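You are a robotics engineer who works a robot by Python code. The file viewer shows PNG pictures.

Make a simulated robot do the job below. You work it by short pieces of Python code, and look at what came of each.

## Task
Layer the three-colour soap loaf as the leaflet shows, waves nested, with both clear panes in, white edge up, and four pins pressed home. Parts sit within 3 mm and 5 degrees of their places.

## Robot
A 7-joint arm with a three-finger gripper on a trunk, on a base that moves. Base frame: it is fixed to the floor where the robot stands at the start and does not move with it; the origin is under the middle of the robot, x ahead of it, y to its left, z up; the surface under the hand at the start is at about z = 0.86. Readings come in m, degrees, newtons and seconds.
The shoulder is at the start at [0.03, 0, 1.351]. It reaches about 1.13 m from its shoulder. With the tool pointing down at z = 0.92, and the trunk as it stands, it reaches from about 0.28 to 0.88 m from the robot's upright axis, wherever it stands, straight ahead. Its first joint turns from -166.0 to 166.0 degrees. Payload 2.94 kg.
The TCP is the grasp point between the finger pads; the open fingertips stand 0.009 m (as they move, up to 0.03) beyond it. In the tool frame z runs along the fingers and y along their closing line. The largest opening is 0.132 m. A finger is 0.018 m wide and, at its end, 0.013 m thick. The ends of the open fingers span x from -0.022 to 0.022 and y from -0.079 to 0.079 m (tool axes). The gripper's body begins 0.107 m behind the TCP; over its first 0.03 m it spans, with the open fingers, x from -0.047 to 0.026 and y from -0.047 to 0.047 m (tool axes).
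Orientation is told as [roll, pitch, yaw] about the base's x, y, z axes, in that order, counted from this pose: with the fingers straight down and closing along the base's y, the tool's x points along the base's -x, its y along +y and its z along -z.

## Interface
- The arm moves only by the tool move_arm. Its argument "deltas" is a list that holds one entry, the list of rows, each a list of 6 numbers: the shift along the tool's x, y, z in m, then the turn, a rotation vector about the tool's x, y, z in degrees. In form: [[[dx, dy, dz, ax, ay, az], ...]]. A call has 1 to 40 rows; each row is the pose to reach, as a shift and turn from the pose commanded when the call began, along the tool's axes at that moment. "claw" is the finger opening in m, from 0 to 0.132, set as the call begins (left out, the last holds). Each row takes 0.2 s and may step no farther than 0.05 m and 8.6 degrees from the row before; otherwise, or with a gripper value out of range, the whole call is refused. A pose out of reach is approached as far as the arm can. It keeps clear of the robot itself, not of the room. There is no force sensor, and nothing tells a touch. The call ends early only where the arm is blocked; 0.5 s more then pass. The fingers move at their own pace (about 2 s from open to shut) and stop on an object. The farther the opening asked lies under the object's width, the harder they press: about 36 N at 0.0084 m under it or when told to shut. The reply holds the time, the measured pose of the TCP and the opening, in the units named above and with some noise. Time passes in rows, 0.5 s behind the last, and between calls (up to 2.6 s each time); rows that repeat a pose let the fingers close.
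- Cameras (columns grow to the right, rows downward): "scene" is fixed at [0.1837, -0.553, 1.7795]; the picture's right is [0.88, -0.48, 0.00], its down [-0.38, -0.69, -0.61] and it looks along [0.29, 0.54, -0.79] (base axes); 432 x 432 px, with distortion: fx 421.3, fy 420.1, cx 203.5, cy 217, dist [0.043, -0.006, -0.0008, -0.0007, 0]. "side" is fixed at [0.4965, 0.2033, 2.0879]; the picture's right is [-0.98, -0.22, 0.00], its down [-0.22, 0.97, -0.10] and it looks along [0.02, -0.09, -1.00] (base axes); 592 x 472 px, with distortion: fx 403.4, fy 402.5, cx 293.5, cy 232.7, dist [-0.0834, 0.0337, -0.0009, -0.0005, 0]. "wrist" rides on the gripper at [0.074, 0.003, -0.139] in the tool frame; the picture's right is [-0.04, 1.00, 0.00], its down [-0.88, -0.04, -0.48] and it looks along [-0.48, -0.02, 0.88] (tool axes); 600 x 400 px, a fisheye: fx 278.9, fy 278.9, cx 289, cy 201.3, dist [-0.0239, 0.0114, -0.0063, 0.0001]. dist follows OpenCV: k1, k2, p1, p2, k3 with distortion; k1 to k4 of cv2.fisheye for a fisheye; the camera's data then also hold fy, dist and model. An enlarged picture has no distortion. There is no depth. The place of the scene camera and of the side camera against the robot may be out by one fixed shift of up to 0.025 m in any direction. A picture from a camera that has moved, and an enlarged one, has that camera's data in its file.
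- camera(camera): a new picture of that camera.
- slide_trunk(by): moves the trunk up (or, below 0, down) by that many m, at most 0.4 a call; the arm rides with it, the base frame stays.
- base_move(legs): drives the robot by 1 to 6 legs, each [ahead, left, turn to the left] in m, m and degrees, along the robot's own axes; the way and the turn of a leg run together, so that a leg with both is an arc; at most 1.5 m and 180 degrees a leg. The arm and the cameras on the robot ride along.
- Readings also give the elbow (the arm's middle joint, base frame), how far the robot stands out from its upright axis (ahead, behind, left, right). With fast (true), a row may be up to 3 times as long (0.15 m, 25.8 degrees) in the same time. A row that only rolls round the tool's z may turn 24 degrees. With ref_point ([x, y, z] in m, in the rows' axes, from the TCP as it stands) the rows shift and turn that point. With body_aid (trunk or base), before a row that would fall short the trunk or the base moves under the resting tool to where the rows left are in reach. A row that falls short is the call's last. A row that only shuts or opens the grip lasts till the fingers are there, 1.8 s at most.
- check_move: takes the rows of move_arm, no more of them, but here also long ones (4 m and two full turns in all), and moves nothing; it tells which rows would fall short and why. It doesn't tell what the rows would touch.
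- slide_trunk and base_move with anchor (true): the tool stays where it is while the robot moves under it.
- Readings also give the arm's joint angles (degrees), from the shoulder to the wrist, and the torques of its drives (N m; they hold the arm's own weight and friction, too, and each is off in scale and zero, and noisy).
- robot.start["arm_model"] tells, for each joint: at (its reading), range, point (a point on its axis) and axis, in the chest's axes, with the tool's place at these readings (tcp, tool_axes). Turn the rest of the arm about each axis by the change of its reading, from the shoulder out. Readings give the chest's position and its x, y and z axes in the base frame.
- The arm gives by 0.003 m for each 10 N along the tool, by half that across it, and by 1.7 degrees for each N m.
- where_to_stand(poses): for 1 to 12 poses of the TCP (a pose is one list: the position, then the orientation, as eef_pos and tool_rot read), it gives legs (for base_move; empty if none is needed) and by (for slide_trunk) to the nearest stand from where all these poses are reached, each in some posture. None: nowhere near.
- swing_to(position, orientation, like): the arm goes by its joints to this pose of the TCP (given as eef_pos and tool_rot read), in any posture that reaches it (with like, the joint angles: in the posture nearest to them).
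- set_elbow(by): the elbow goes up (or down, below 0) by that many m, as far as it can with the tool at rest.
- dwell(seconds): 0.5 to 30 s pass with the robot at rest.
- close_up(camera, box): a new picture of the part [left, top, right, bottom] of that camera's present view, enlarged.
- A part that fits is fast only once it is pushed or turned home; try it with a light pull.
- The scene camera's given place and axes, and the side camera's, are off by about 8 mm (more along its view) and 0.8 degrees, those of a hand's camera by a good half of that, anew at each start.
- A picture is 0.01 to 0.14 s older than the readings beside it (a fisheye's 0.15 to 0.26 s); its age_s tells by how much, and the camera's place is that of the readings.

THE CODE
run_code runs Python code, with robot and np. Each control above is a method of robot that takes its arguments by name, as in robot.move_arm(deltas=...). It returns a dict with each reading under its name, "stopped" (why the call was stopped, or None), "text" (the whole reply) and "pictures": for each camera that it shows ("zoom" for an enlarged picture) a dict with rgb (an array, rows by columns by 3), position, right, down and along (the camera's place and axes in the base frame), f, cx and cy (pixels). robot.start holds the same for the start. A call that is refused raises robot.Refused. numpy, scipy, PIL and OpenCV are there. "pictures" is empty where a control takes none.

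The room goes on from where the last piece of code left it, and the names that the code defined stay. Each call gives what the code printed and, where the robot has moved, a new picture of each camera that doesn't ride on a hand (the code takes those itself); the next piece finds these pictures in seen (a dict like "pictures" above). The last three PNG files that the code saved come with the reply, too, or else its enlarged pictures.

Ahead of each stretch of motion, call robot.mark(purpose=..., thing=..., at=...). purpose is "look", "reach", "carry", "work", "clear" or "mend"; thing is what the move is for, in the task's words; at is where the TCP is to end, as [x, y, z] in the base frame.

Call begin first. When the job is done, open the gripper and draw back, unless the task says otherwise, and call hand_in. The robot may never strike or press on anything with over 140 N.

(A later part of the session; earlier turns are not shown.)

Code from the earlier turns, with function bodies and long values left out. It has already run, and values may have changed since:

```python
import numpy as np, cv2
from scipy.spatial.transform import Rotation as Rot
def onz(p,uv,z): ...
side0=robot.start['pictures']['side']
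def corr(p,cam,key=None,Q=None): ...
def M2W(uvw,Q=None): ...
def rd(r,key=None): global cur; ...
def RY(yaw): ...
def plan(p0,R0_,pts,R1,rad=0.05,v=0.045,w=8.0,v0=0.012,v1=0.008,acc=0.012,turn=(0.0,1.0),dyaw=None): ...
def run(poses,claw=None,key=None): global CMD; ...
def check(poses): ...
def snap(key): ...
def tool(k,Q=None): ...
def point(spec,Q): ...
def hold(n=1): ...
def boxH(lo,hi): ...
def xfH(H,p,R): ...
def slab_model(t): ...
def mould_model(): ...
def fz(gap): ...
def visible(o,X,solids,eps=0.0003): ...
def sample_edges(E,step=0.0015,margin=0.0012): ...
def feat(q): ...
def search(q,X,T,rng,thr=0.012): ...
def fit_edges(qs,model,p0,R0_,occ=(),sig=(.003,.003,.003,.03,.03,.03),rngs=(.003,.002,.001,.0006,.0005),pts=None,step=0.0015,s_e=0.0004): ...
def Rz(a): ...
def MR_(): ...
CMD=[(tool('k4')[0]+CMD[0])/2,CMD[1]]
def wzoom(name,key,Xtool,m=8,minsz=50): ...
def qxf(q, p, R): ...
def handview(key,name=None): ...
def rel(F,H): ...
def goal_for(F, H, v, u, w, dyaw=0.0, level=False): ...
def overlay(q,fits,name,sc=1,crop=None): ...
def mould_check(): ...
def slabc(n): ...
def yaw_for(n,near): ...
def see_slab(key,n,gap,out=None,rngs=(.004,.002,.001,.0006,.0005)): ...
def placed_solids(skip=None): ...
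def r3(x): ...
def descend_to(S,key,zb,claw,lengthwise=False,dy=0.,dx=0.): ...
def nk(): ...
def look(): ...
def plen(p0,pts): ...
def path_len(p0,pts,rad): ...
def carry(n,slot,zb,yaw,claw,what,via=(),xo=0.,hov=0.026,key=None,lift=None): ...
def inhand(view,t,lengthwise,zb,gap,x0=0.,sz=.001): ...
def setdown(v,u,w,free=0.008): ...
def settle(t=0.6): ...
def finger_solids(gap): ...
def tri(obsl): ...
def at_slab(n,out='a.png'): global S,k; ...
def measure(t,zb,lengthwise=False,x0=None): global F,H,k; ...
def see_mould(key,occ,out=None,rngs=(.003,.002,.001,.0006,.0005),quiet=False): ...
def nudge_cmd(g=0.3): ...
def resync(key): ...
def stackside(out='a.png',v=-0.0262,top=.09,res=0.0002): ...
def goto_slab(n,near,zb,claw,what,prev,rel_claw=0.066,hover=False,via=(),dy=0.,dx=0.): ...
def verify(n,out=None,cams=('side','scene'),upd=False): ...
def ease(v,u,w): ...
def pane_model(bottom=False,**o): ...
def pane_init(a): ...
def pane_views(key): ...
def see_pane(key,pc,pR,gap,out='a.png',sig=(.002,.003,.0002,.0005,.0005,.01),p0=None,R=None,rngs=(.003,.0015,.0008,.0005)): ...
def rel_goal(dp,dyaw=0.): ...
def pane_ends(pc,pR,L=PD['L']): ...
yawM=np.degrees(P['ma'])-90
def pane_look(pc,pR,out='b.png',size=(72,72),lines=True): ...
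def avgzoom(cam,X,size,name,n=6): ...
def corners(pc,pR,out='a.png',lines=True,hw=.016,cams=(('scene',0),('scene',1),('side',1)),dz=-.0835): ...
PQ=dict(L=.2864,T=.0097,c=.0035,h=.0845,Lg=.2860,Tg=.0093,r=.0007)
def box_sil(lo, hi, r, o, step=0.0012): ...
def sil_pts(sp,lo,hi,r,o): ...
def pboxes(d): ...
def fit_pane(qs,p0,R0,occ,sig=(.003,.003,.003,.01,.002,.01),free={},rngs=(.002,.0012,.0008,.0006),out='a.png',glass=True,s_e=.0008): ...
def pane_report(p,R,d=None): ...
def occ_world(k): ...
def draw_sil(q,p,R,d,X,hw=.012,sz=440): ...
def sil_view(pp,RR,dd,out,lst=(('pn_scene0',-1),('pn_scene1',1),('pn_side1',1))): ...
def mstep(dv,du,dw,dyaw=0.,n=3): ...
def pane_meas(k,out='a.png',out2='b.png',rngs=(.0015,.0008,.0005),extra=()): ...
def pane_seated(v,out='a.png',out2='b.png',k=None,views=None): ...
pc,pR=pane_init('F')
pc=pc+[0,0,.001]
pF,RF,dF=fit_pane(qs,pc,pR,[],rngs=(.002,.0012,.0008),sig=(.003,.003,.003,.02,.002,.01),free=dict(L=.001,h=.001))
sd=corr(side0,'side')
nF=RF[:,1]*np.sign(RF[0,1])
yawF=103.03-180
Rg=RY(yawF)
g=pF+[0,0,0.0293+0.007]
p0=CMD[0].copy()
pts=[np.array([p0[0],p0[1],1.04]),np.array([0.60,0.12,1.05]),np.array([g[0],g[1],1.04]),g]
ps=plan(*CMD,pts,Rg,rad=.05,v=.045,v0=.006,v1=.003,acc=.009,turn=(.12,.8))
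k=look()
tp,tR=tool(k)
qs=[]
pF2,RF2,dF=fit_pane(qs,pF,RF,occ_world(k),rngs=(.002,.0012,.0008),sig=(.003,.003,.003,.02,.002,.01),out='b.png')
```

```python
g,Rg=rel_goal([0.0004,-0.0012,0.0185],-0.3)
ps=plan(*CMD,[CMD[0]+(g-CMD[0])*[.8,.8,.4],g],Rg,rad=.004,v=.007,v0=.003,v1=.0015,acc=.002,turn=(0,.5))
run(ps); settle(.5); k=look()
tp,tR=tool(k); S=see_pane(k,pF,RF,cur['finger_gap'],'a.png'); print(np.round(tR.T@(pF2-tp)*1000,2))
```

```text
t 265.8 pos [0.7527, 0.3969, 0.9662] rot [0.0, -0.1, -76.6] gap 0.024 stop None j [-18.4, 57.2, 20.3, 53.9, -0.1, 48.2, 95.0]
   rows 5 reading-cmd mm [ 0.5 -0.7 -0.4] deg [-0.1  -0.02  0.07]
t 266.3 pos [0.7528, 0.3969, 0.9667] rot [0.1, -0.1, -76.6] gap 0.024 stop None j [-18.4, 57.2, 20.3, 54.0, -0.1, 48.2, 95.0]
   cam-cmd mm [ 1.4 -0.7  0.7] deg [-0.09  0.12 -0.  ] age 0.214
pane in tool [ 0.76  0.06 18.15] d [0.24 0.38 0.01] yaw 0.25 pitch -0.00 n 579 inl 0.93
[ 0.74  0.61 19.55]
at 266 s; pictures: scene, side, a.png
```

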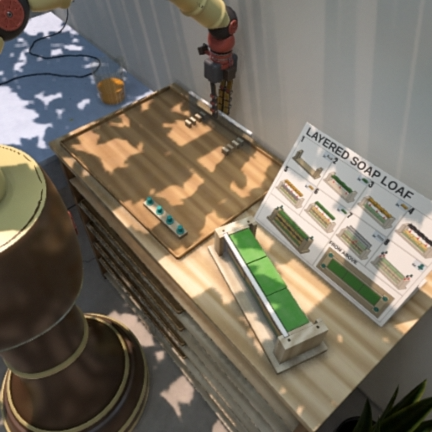

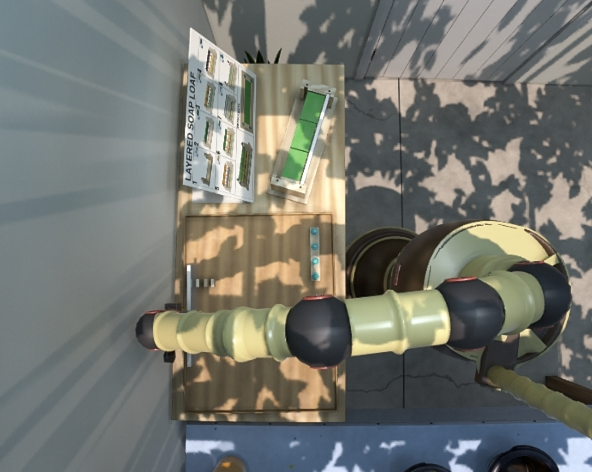

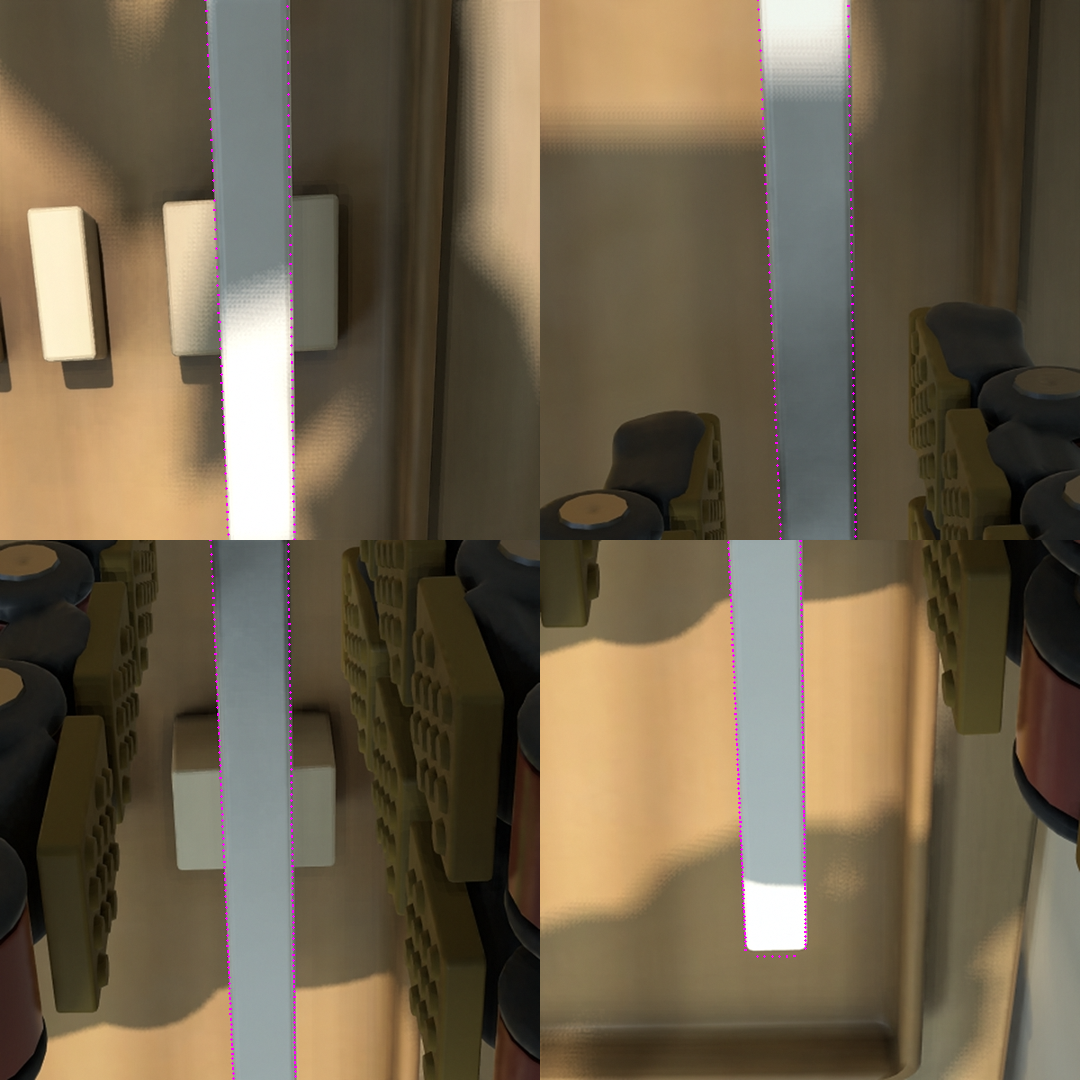

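```python
Rg=RY(yawM+.15); g=M2W([0.0005,0.0352,0.1955])[0]; p0=CMD[0].copy()
pts=[np.array([p0[0],p0[1],1.05]),np.array([0.615,0.22,1.10]),np.array([g[0],g[1],1.10]),g]
ps=plan(*CMD,pts,Rg,rad=.045,v=.04,v0=.004,v1=.003,acc=.006,turn=(.2,.7))
LE=np.array([[0.657,0.025,0.86],[0.804,0.063,1.12]]); LL=LE[0]+np.linspace(0,1,50)[:,None]*(LE[1]-LE[0])
for p,R in ps:
    X=np.array([p+R@np.array([x,0,z]) for x in np.linspace(-.143,.143,15) for z in(.019,.06,.104)])
    print(np.round(p,3),'leaflet %.3f'%np.linalg.norm(X[:,None]-LL[None],axis=2).min())
check(ps)
robot.mark(purpose='carry',thing='clear pane',at=[float(x) for x in g-[0,0,.084]])
run(hold(1),claw=0.0); print(cur['joint torques'])
```

```text
[0.752 0.398 0.973] leaflet 0.223
[0.752 0.398 0.986] leaflet 0.220
[0.752 0.398 1.004] leaflet 0.216
[0.75  0.395 1.028] leaflet 0.208
[0.739 0.38  1.051] leaflet 0.189
[0.718 0.354 1.062] leaflet 0.162
[0.695 0.324 1.071] leaflet 0.137
[0.672 0.293 1.079] leaflet 0.114
[0.648 0.263 1.088] leaflet 0.095
[0.627 0.231 1.096] leaflet 0.091
[0.614 0.195 1.1  ] leaflet 0.095
[0.609 0.156 1.1  ] leaflet 0.105
[0.606 0.117 1.1  ] leaflet 0.112
[0.602 0.078 1.1  ] leaflet 0.116
[0.599 0.039 1.1  ] leaflet 0.118
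[ 0.595 -0.     1.1  ] leaflet 0.118
[ 0.592 -0.039  1.1  ] leaflet 0.119
[ 0.588 -0.078  1.1  ] leaflet 0.119
[ 0.585 -0.113  1.1  ] leaflet 0.121
[ 0.582 -0.141  1.1  ] leaflet 0.128
[ 0.58  -0.164  1.097] leaflet 0.135
[ 0.579 -0.179  1.088] leaflet 0.139
[ 0.578 -0.183  1.077] leaflet 0.136
[ 0.578 -0.183  1.071] leaflet 0.134
every row is in reach
t 267.5 pos [0.7524, 0.3968, 0.9665] rot [-0.1, -0.1, -76.7] gap 0.0098 stop None j [-18.4, 57.2, 20.3, 54.0, -0.2, 48.3, 95.1]
   rows 1 reading-cmd mm [ 0.2 -0.8 -0.1] deg [-0.12  0.07 -0.03]
[-0.18, -53.4, -28.88, -12.97, -0.22, -0.08, 0.09]
at 268 s; pictures: scene, side
```

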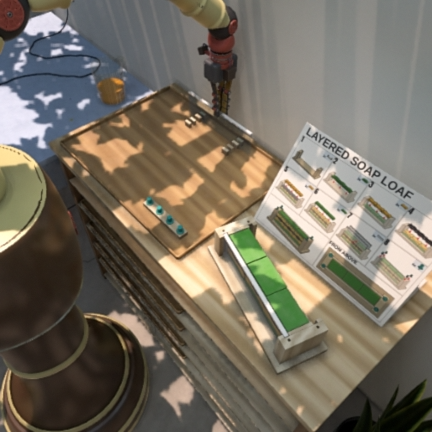

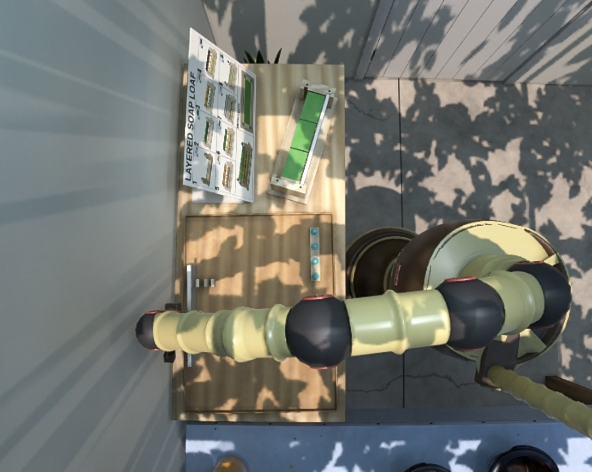

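```python
run(ps); settle(.5); k=look(); print(cur['joint torques'])
tp,tR=tool(k); S=see_pane(k,None,None,cur['finger_gap'],'c.png',p0=np.array([0,0,.019]),R=S['R'])
PH=dict(p=np.array([0.,-.0003,.019]),R=S['R'])
pp,RR=pane_meas(k,rngs=(.0025,.0015,.0008,.0005))
```

```text
t 273.4 pos [0.5771, -0.1847, 1.0716] rot [-0.1, 0.0, -93.9] gap 0.0098 stop None j [32.0, 31.4, 28.7, 77.7, 0.1, 42.0, 61.8]
   rows 24 reading-cmd mm [-1.4 -1.4  0.2] deg [0.01 0.1  0.32]
t 273.9 pos [0.5769, -0.1849, 1.0717] rot [-0.1, 0.1, -93.9] gap 0.0098 stop None j [32.0, 31.4, 28.7, 77.7, 0.1, 42.0, 61.8]
   cam-cmd mm [-1.3 -1.6 -0.8] deg [0.03 0.09 0.23] age 0.199
[-0.14, -45.74, -28.51, -12.83, -0.09, -0.16, 0.07]
pane in tool [ 0.85 -0.27 19.  ] d [0.84 0.28 0.  ] yaw 0.10 pitch -0.00 n 581 inl 0.83
predicted
top -u end [-144.57   34.36  176.13]  +u end [142.22  32.72 176.46]  mid [ -1.17  33.54 176.3 ]
bot -u end [-144.47   34.34   90.93]  +u end [142.32  32.7   91.26]  mid [-1.07 33.52 91.1 ]
fit n 1036 inl 0.91 sd [0.12 0.13 0.28 0.93 1.39 0.72] {}
top -u end [-143.83   34.91  175.95]  +u end [142.97  33.99 176.55]  mid [ -0.43  34.45 176.25]
bot -u end [-143.65   35.59   90.75]  +u end [143.15  34.66  91.36]  mid [-0.25 35.13 91.05]
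at 274 s; pictures: scene, side, c.png, a.png, b.png
```

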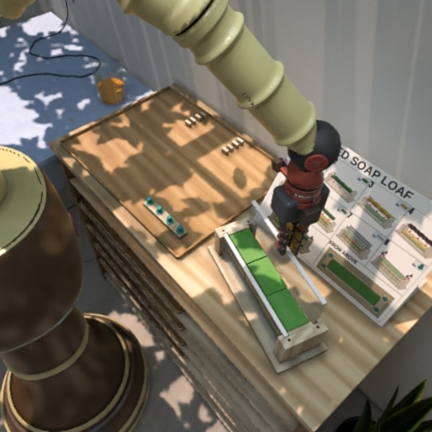

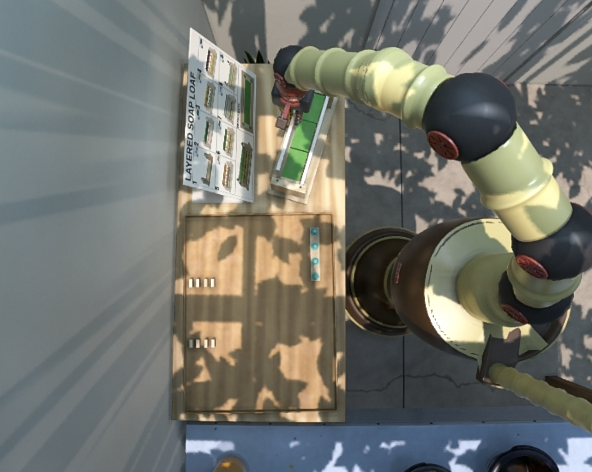

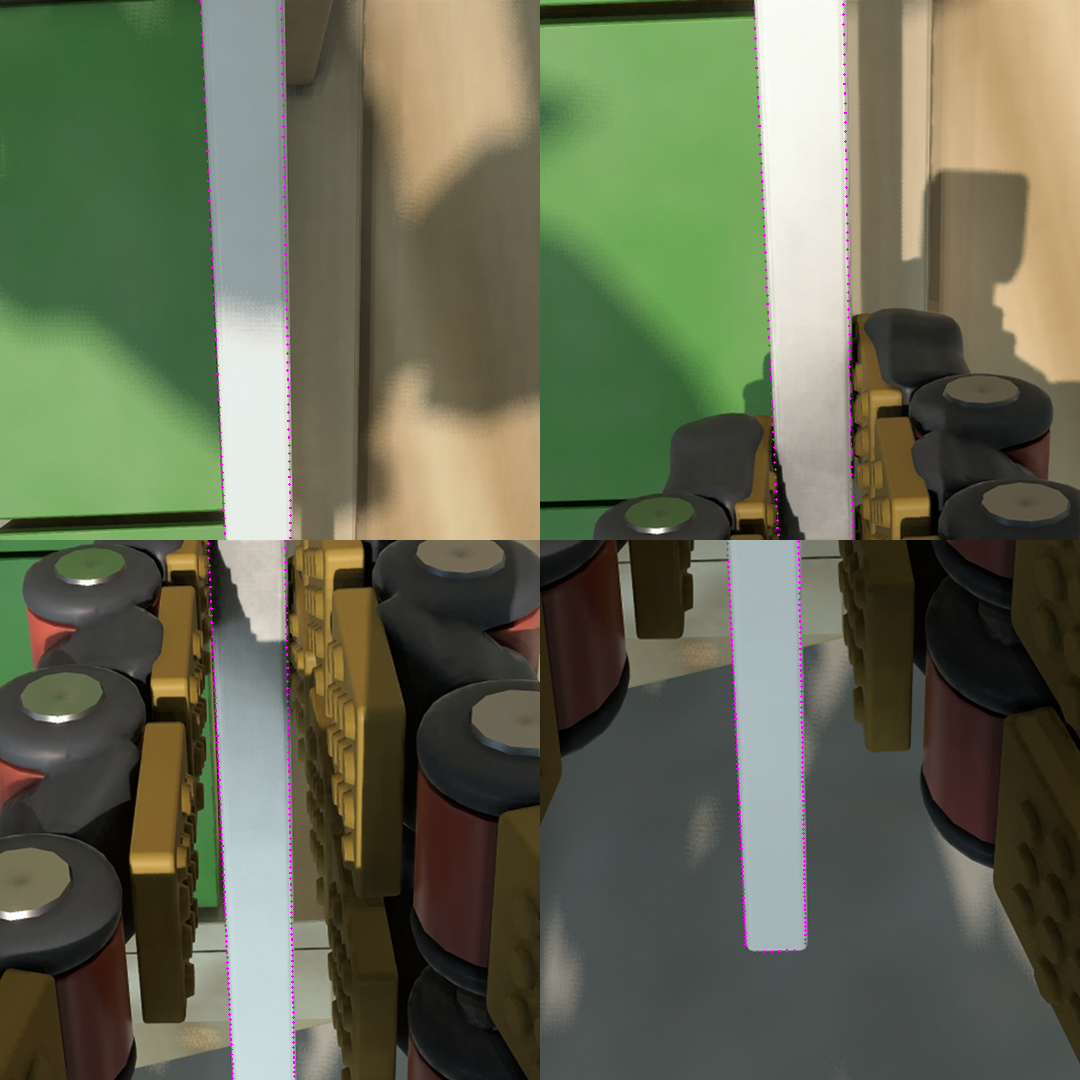

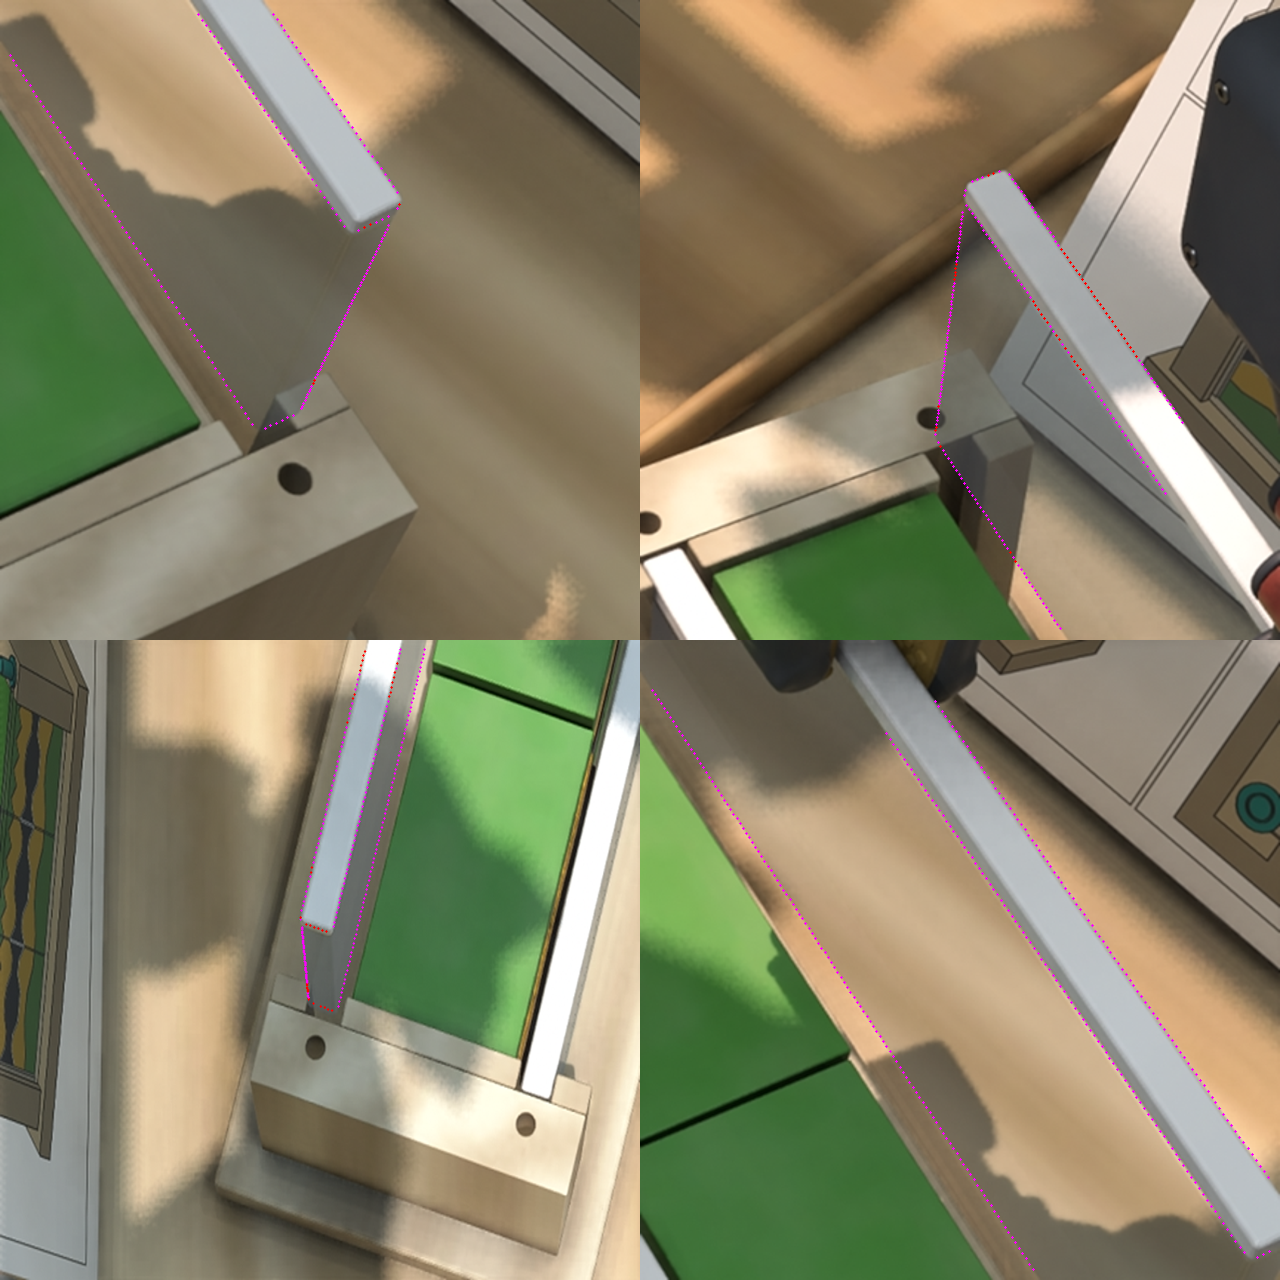

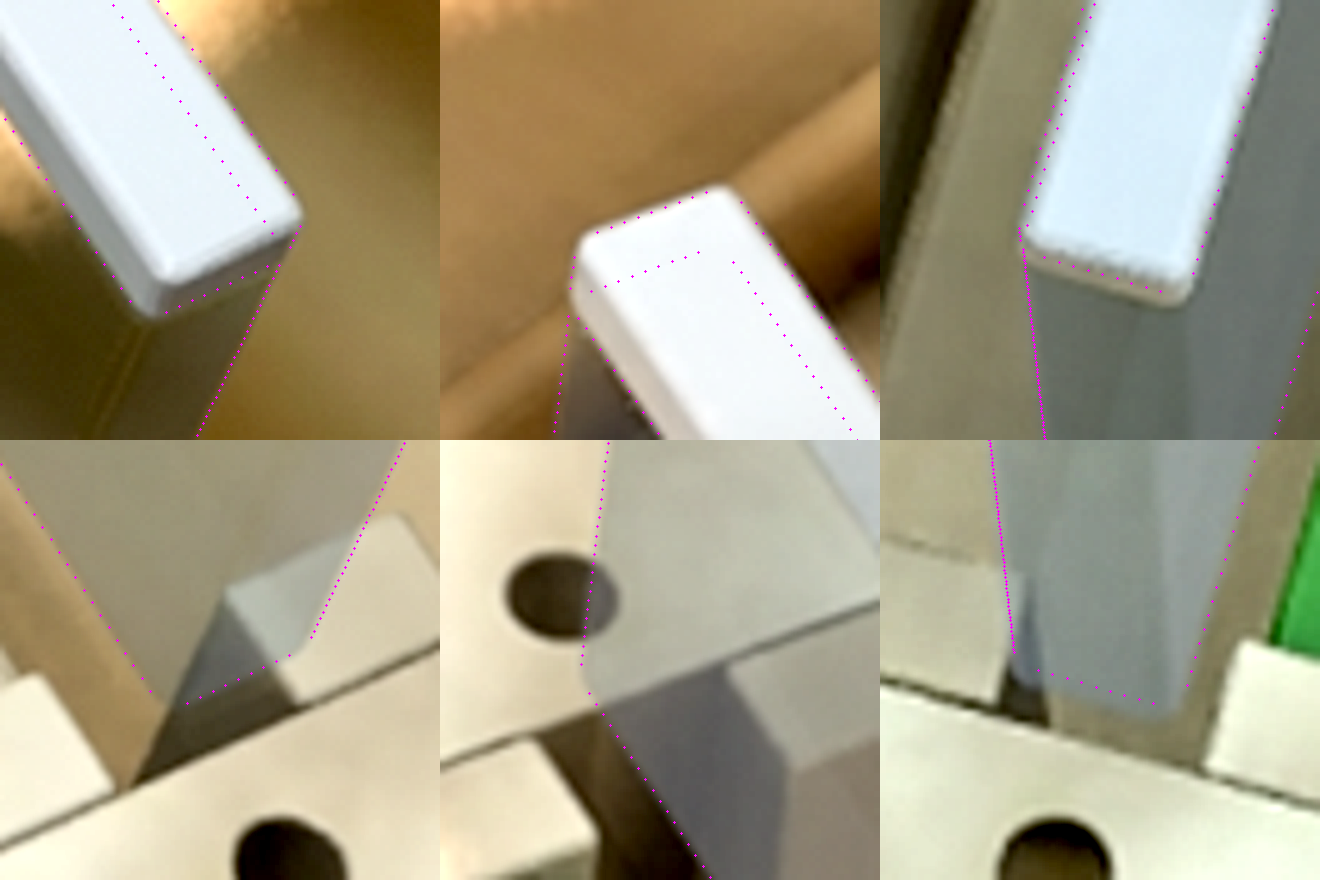

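```python
tp,tR=tool(k); PH=dict(p=tR.T@(pp-tp),R=tR.T@RR)
run(mstep(-.5,0.,-3.8,-.12,3)); settle(.5); k=look(); print(cur['joint torques'])
pp,RR=pane_meas(k)
```

```text
t 274.7 pos [0.5777, -0.1833, 1.0673] rot [0.0, 0.1, -94.0] gap 0.0098 stop None j [32.0, 31.5, 28.9, 77.7, 0.1, 41.6, 61.8]
   rows 3 reading-cmd mm [-0.3  0.  -0.3] deg [ 0.1  -0.01  0.34]
t 275.2 pos [0.5776, -0.183, 1.0675] rot [0.0, 0.0, -93.9] gap 0.0098 stop None j [32.0, 31.5, 28.9, 77.7, 0.1, 41.6, 61.8]
   cam-cmd mm [-0.6 -0.8  1.6] deg [-0.01  0.08  0.32] age 0.218
[-0.06, -45.61, -28.48, -12.79, -0.04, -0.08, 0.04]
predicted
top -u end [-142.37   35.24  173.17]  +u end [144.43  34.4  173.41]  mid [  1.03  34.82 173.29]
bot -u end [-142.29   36.01   87.97]  +u end [144.5   35.16  88.21]  mid [ 1.11 35.58 88.09]
fit n 1035 inl 0.91 sd [0.12 0.12 0.28 0.92 1.38 0.7 ] {}
top -u end [-143.16   34.38  172.63]  +u end [143.64  33.38 173.22]  mid [  0.24  33.88 172.93]
bot -u end [-142.98   35.08   87.44]  +u end [143.82  34.08  88.02]  mid [ 0.42 34.58 87.73]
at 275 s; pictures: scene, side, a.png, b.png
```

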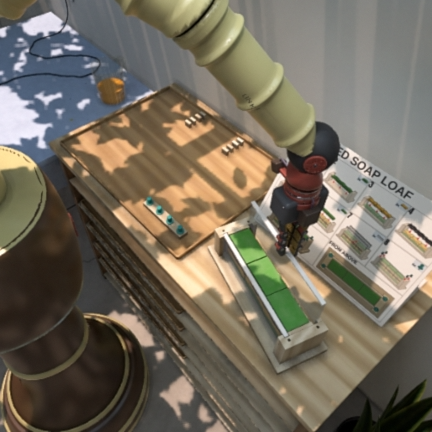

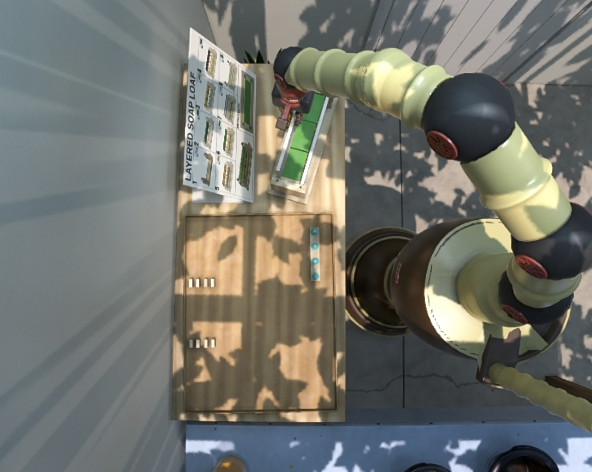

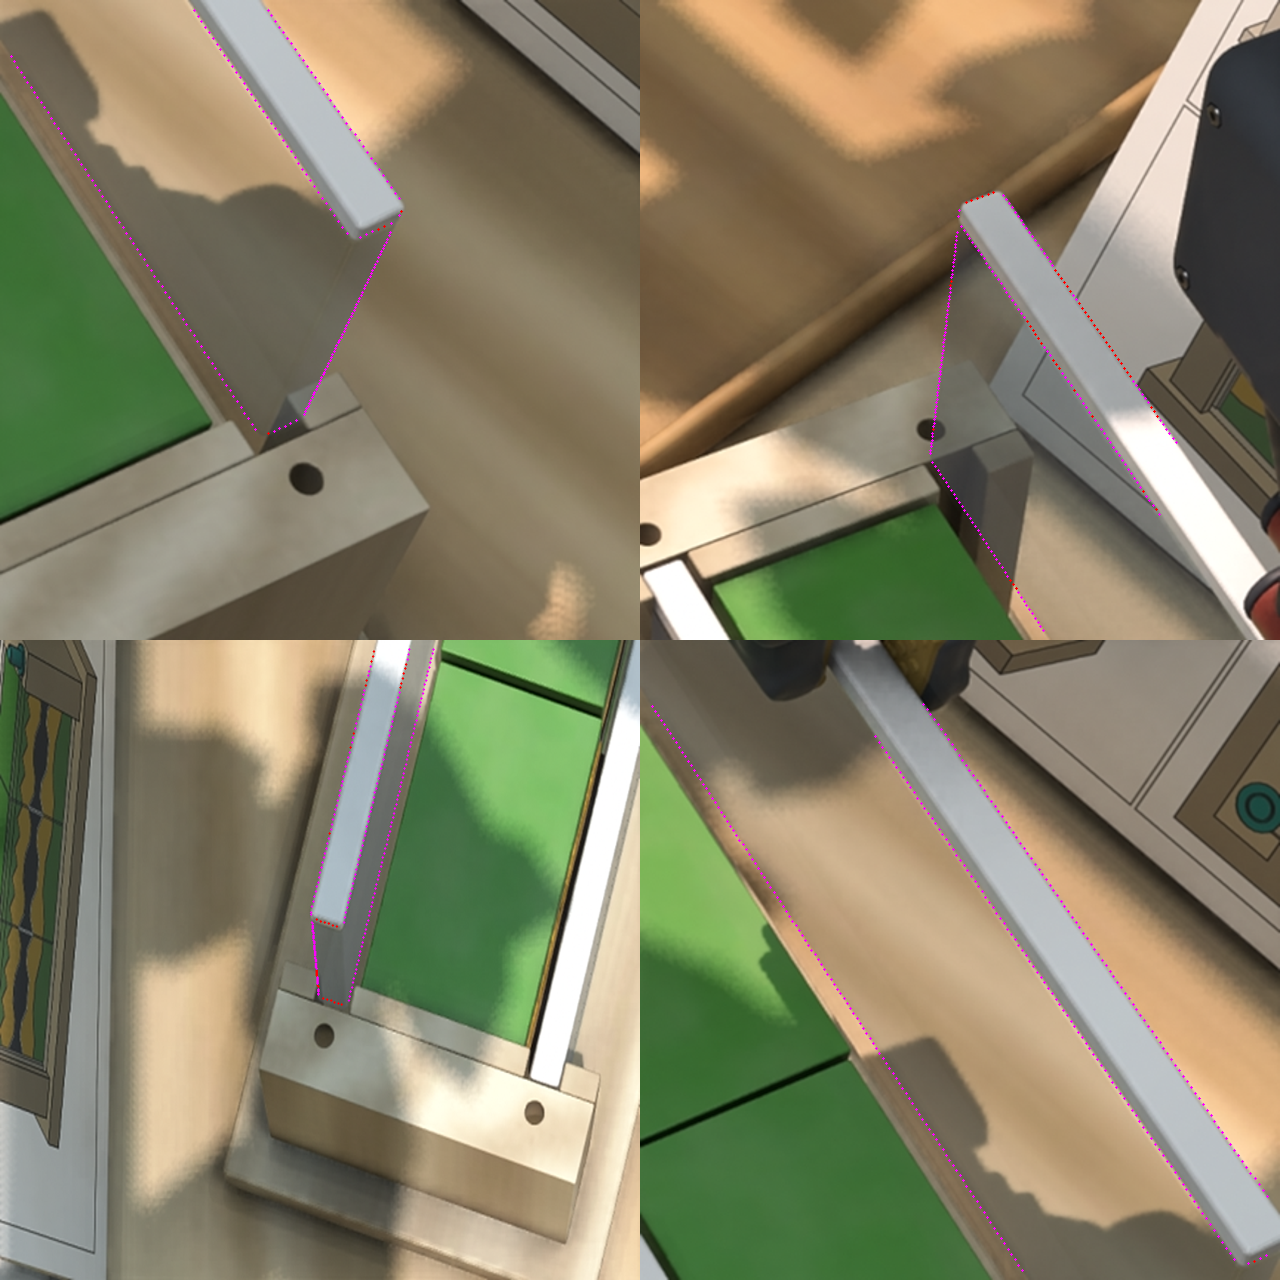

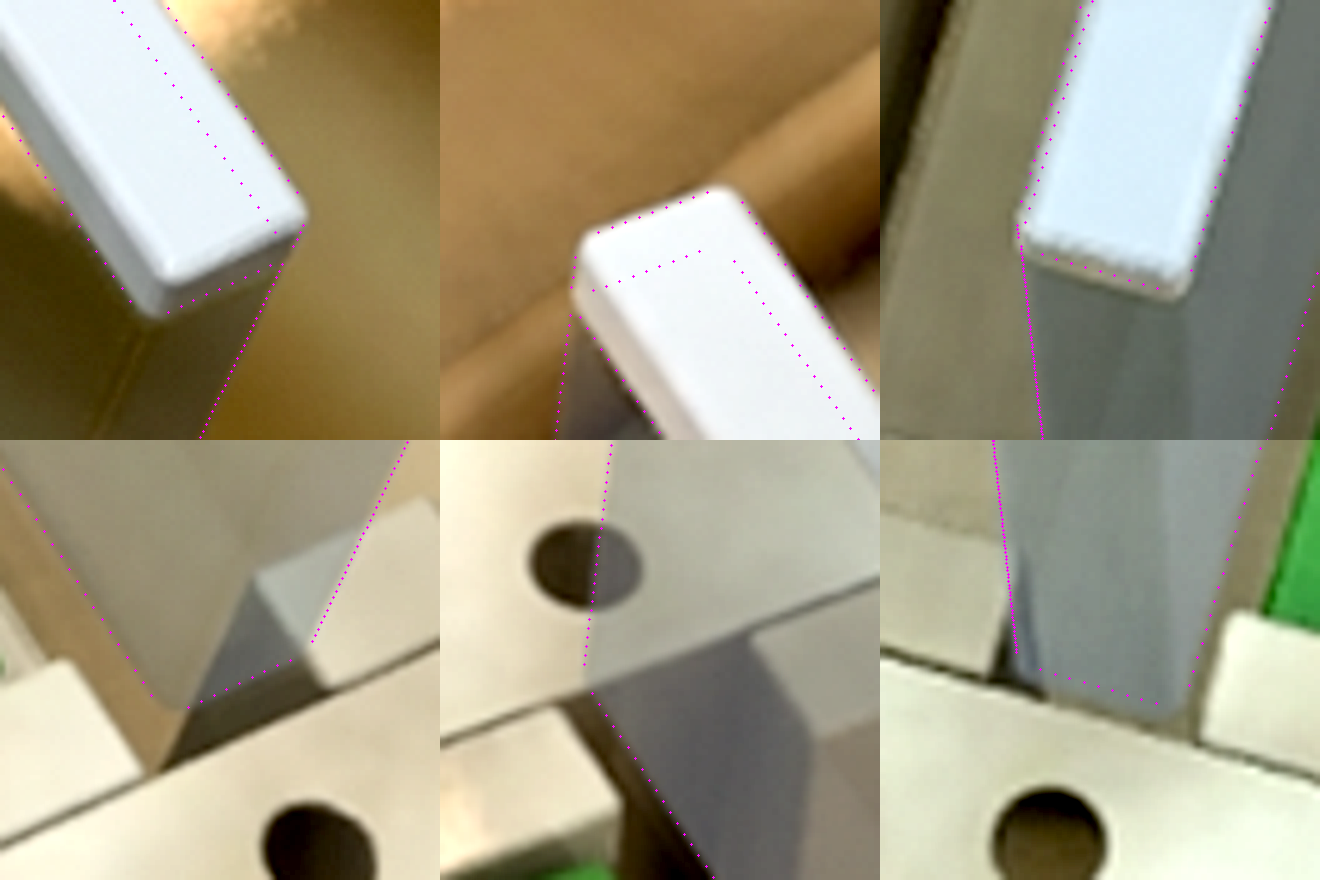

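```python
tp,tR=tool(k); PH=dict(p=tR.T@(pp-tp),R=tR.T@RR)
ps=[(CMD[0]+MR_()@np.array(d)/1000,Rz(-.08)@CMD[1]) for d in ([0,-.6,-1.0],[0.05,-.7,-2.8],[0.1,-.7,-5],[.1,-.7,-7.3],[.1,-.7,-9.5])]
run(ps); settle(.5); k=look(); print(cur['joint torques'])
pp,RR=pane_meas(k)
```

```text
t 276.5 pos [0.5777, -0.1847, 1.0576] rot [-0.1, 0.2, -94.4] gap 0.0098 stop None j [32.0, 32.2, 29.1, 77.4, 0.1, 41.1, 62.2]
   rows 5 reading-cmd mm [-0.3 -0.7 -0.5] deg [0.21 0.08 0.02]
t 277.0 pos [0.5776, -0.1846, 1.0578] rot [-0.1, 0.2, -94.4] gap 0.0098 stop None j [32.0, 32.2, 29.1, 77.4, 0.1, 41.1, 62.2]
   cam-cmd mm [-0.7 -0.8  0.9] deg [ 0.15  0.15 -0.21] age 0.229
[-0.03, -45.75, -28.42, -12.55, -0.07, -0.07, 0.02]
predicted
top -u end [-144.29   33.05  162.27]  +u end [142.5   34.79 163.74]  mid [ -0.9   33.92 163.01]
bot -u end [-143.86   33.62   77.07]  +u end [142.93  35.35  78.55]  mid [-0.46 34.49 77.81]
fit n 1041 inl 0.81 sd [0.09 0.1  0.22 1.01 1.25 0.61] {}
top -u end [-143.49   33.33  163.44]  +u end [143.3   34.29 165.01]  mid [ -0.09  33.81 164.22]
bot -u end [-143.03   33.86   78.24]  +u end [143.77  34.82  79.81]  mid [ 0.37 34.34 79.03]
at 277 s; pictures: scene, side, a.png, b.png
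```

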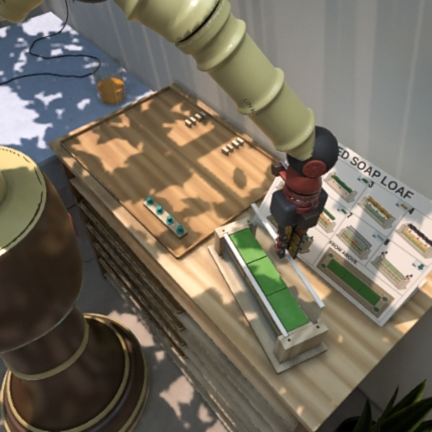

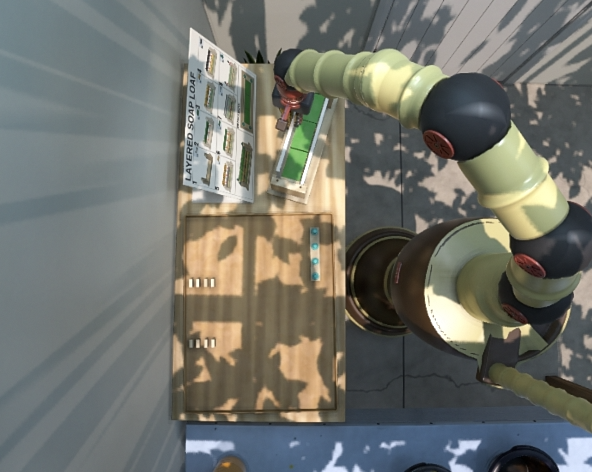

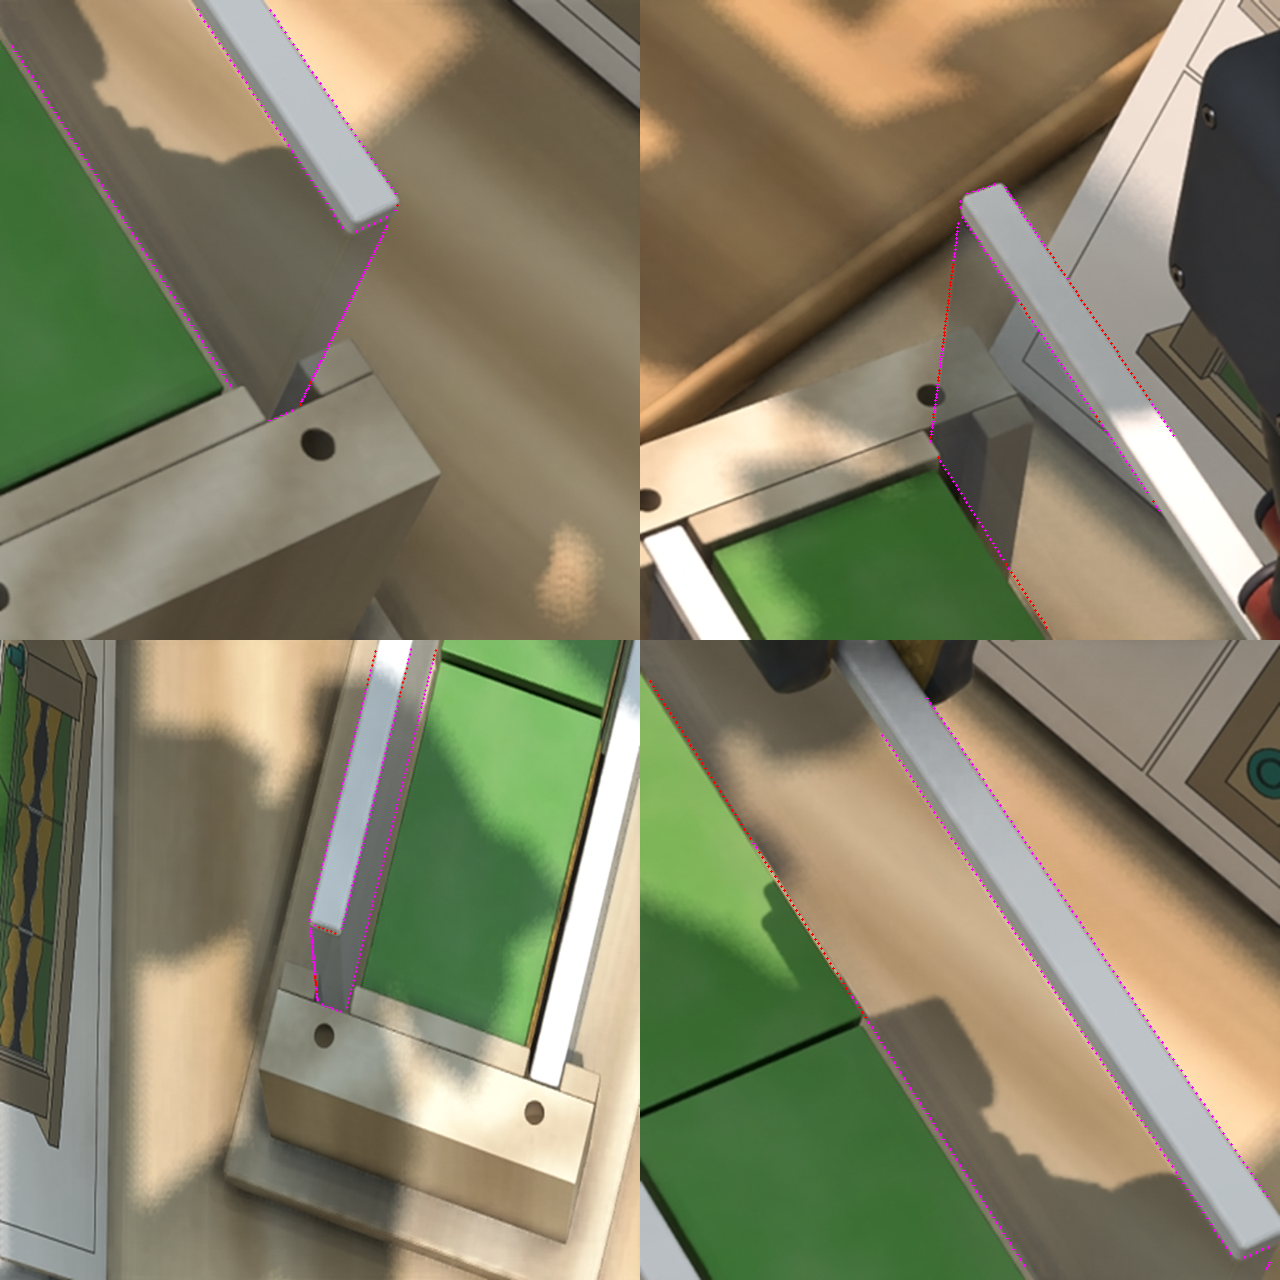

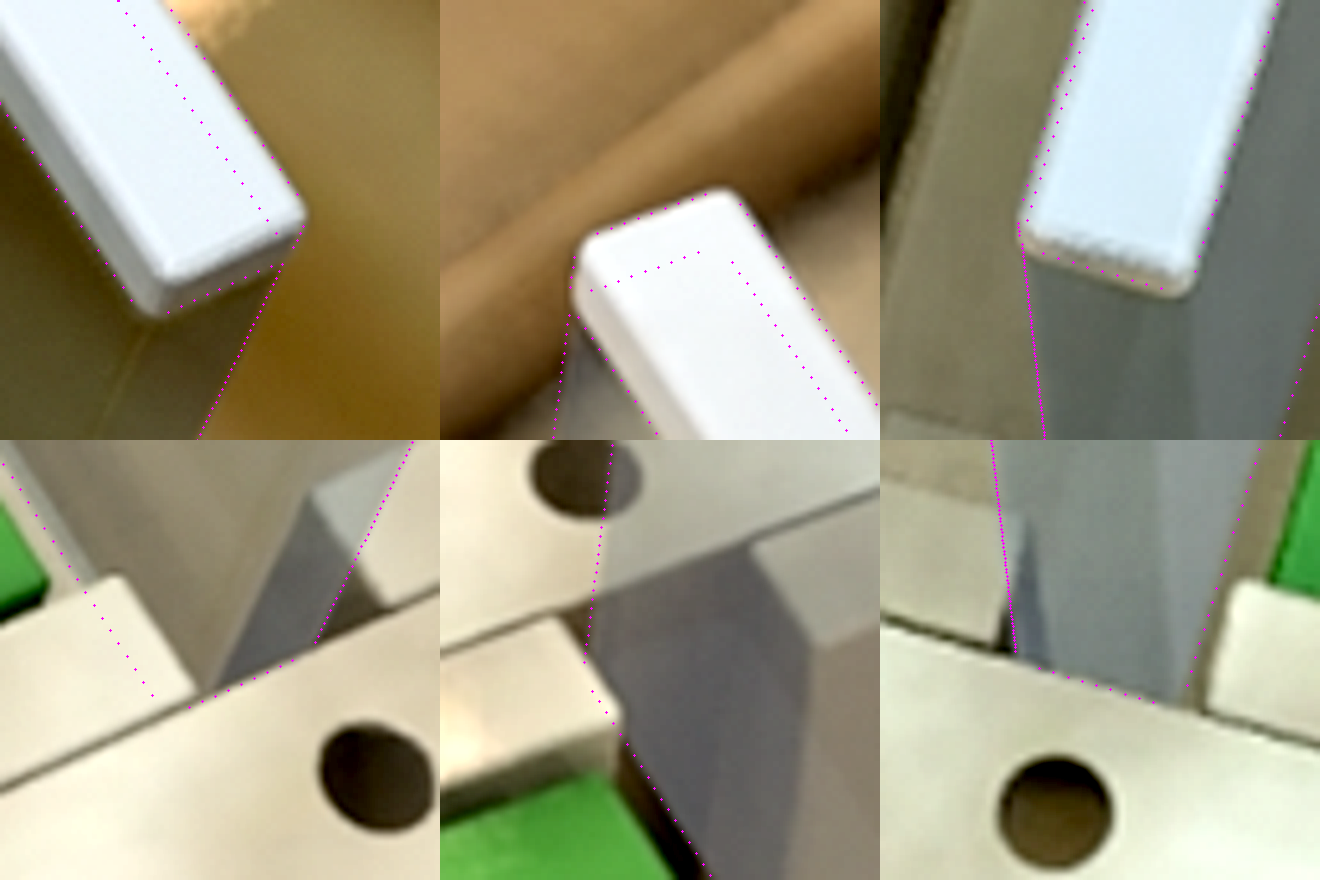

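```python
tp,tR=tool(k); PH=dict(p=tR.T@(pp-tp),R=tR.T@RR)
g=CMD[0]+MR_()@np.array([0.0005,-0.0002,-0.0712]); Rg=CMD[1].copy()
ps=plan(*CMD,[CMD[0]+MR_()@np.array([.0005,-.0002,-.012]),g],Rg,rad=.005,v=.008,v0=.002,v1=.0012,acc=.0015); print([round((p[2]-CMD[0][2])*1000,1) for p,R in ps])
run(ps); settle(.5); k=look(); print(cur['joint torques'])
pp,RR=pane_meas(k)
```

```text
[np.float64(-2.6), np.float64(-6.5), np.float64(-11.8), np.float64(-18.4), np.float64(-25.9), np.float64(-33.5), np.float64(-41.1), np.float64(-48.7), np.float64(-55.9), np.float64(-61.7), np.float64(-66.2), np.float64(-69.4), np.float64(-71.2)]
t 279.7 pos [0.5777, -0.1836, 0.988] rot [0.1, 0.0, -94.5] gap 0.0098 stop None j [32.0, 38.2, 31.1, 74.6, 0.2, 35.6, 62.1]
   rows 13 reading-cmd mm [-0.8  0.6  1.1] deg [-0.01 -0.1  -0.08]
t 280.2 pos [0.5777, -0.1836, 0.988] rot [0.1, 0.0, -94.5] gap 0.0098 stop None j [32.0, 38.3, 31.1, 74.6, 0.2, 35.7, 62.1]
   cam-cmd mm [ 0.5 -1.7  1.7] deg [-0.04 -0.04 -0.08] age 0.201
[0.2, -45.95, -26.93, -11.22, -0.01, -0.26, 0.07]
predicted
top -u end [-143.47   34.24   93.85]  +u end [143.32  35.17  94.47]  mid [-0.07 34.7  94.16]
bot -u end [-143.29   35.06    8.65]  +u end [143.51  36.     9.27]  mid [ 0.11 35.53  8.96]
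fit n 547 inl 0.91 sd [0.2  0.16 0.44 4.9  1.7  0.95] {}
top -u end [-143.51   34.25   93.29]  +u end [143.29  34.76  94.  ]  mid [-0.11 34.5  93.65]
bot -u end [-143.3    35.12    8.1 ]  +u end [143.49  35.62   8.81]  mid [ 0.1  35.37  8.45]
at 280 s; pictures: scene, side, a.png, b.png
```

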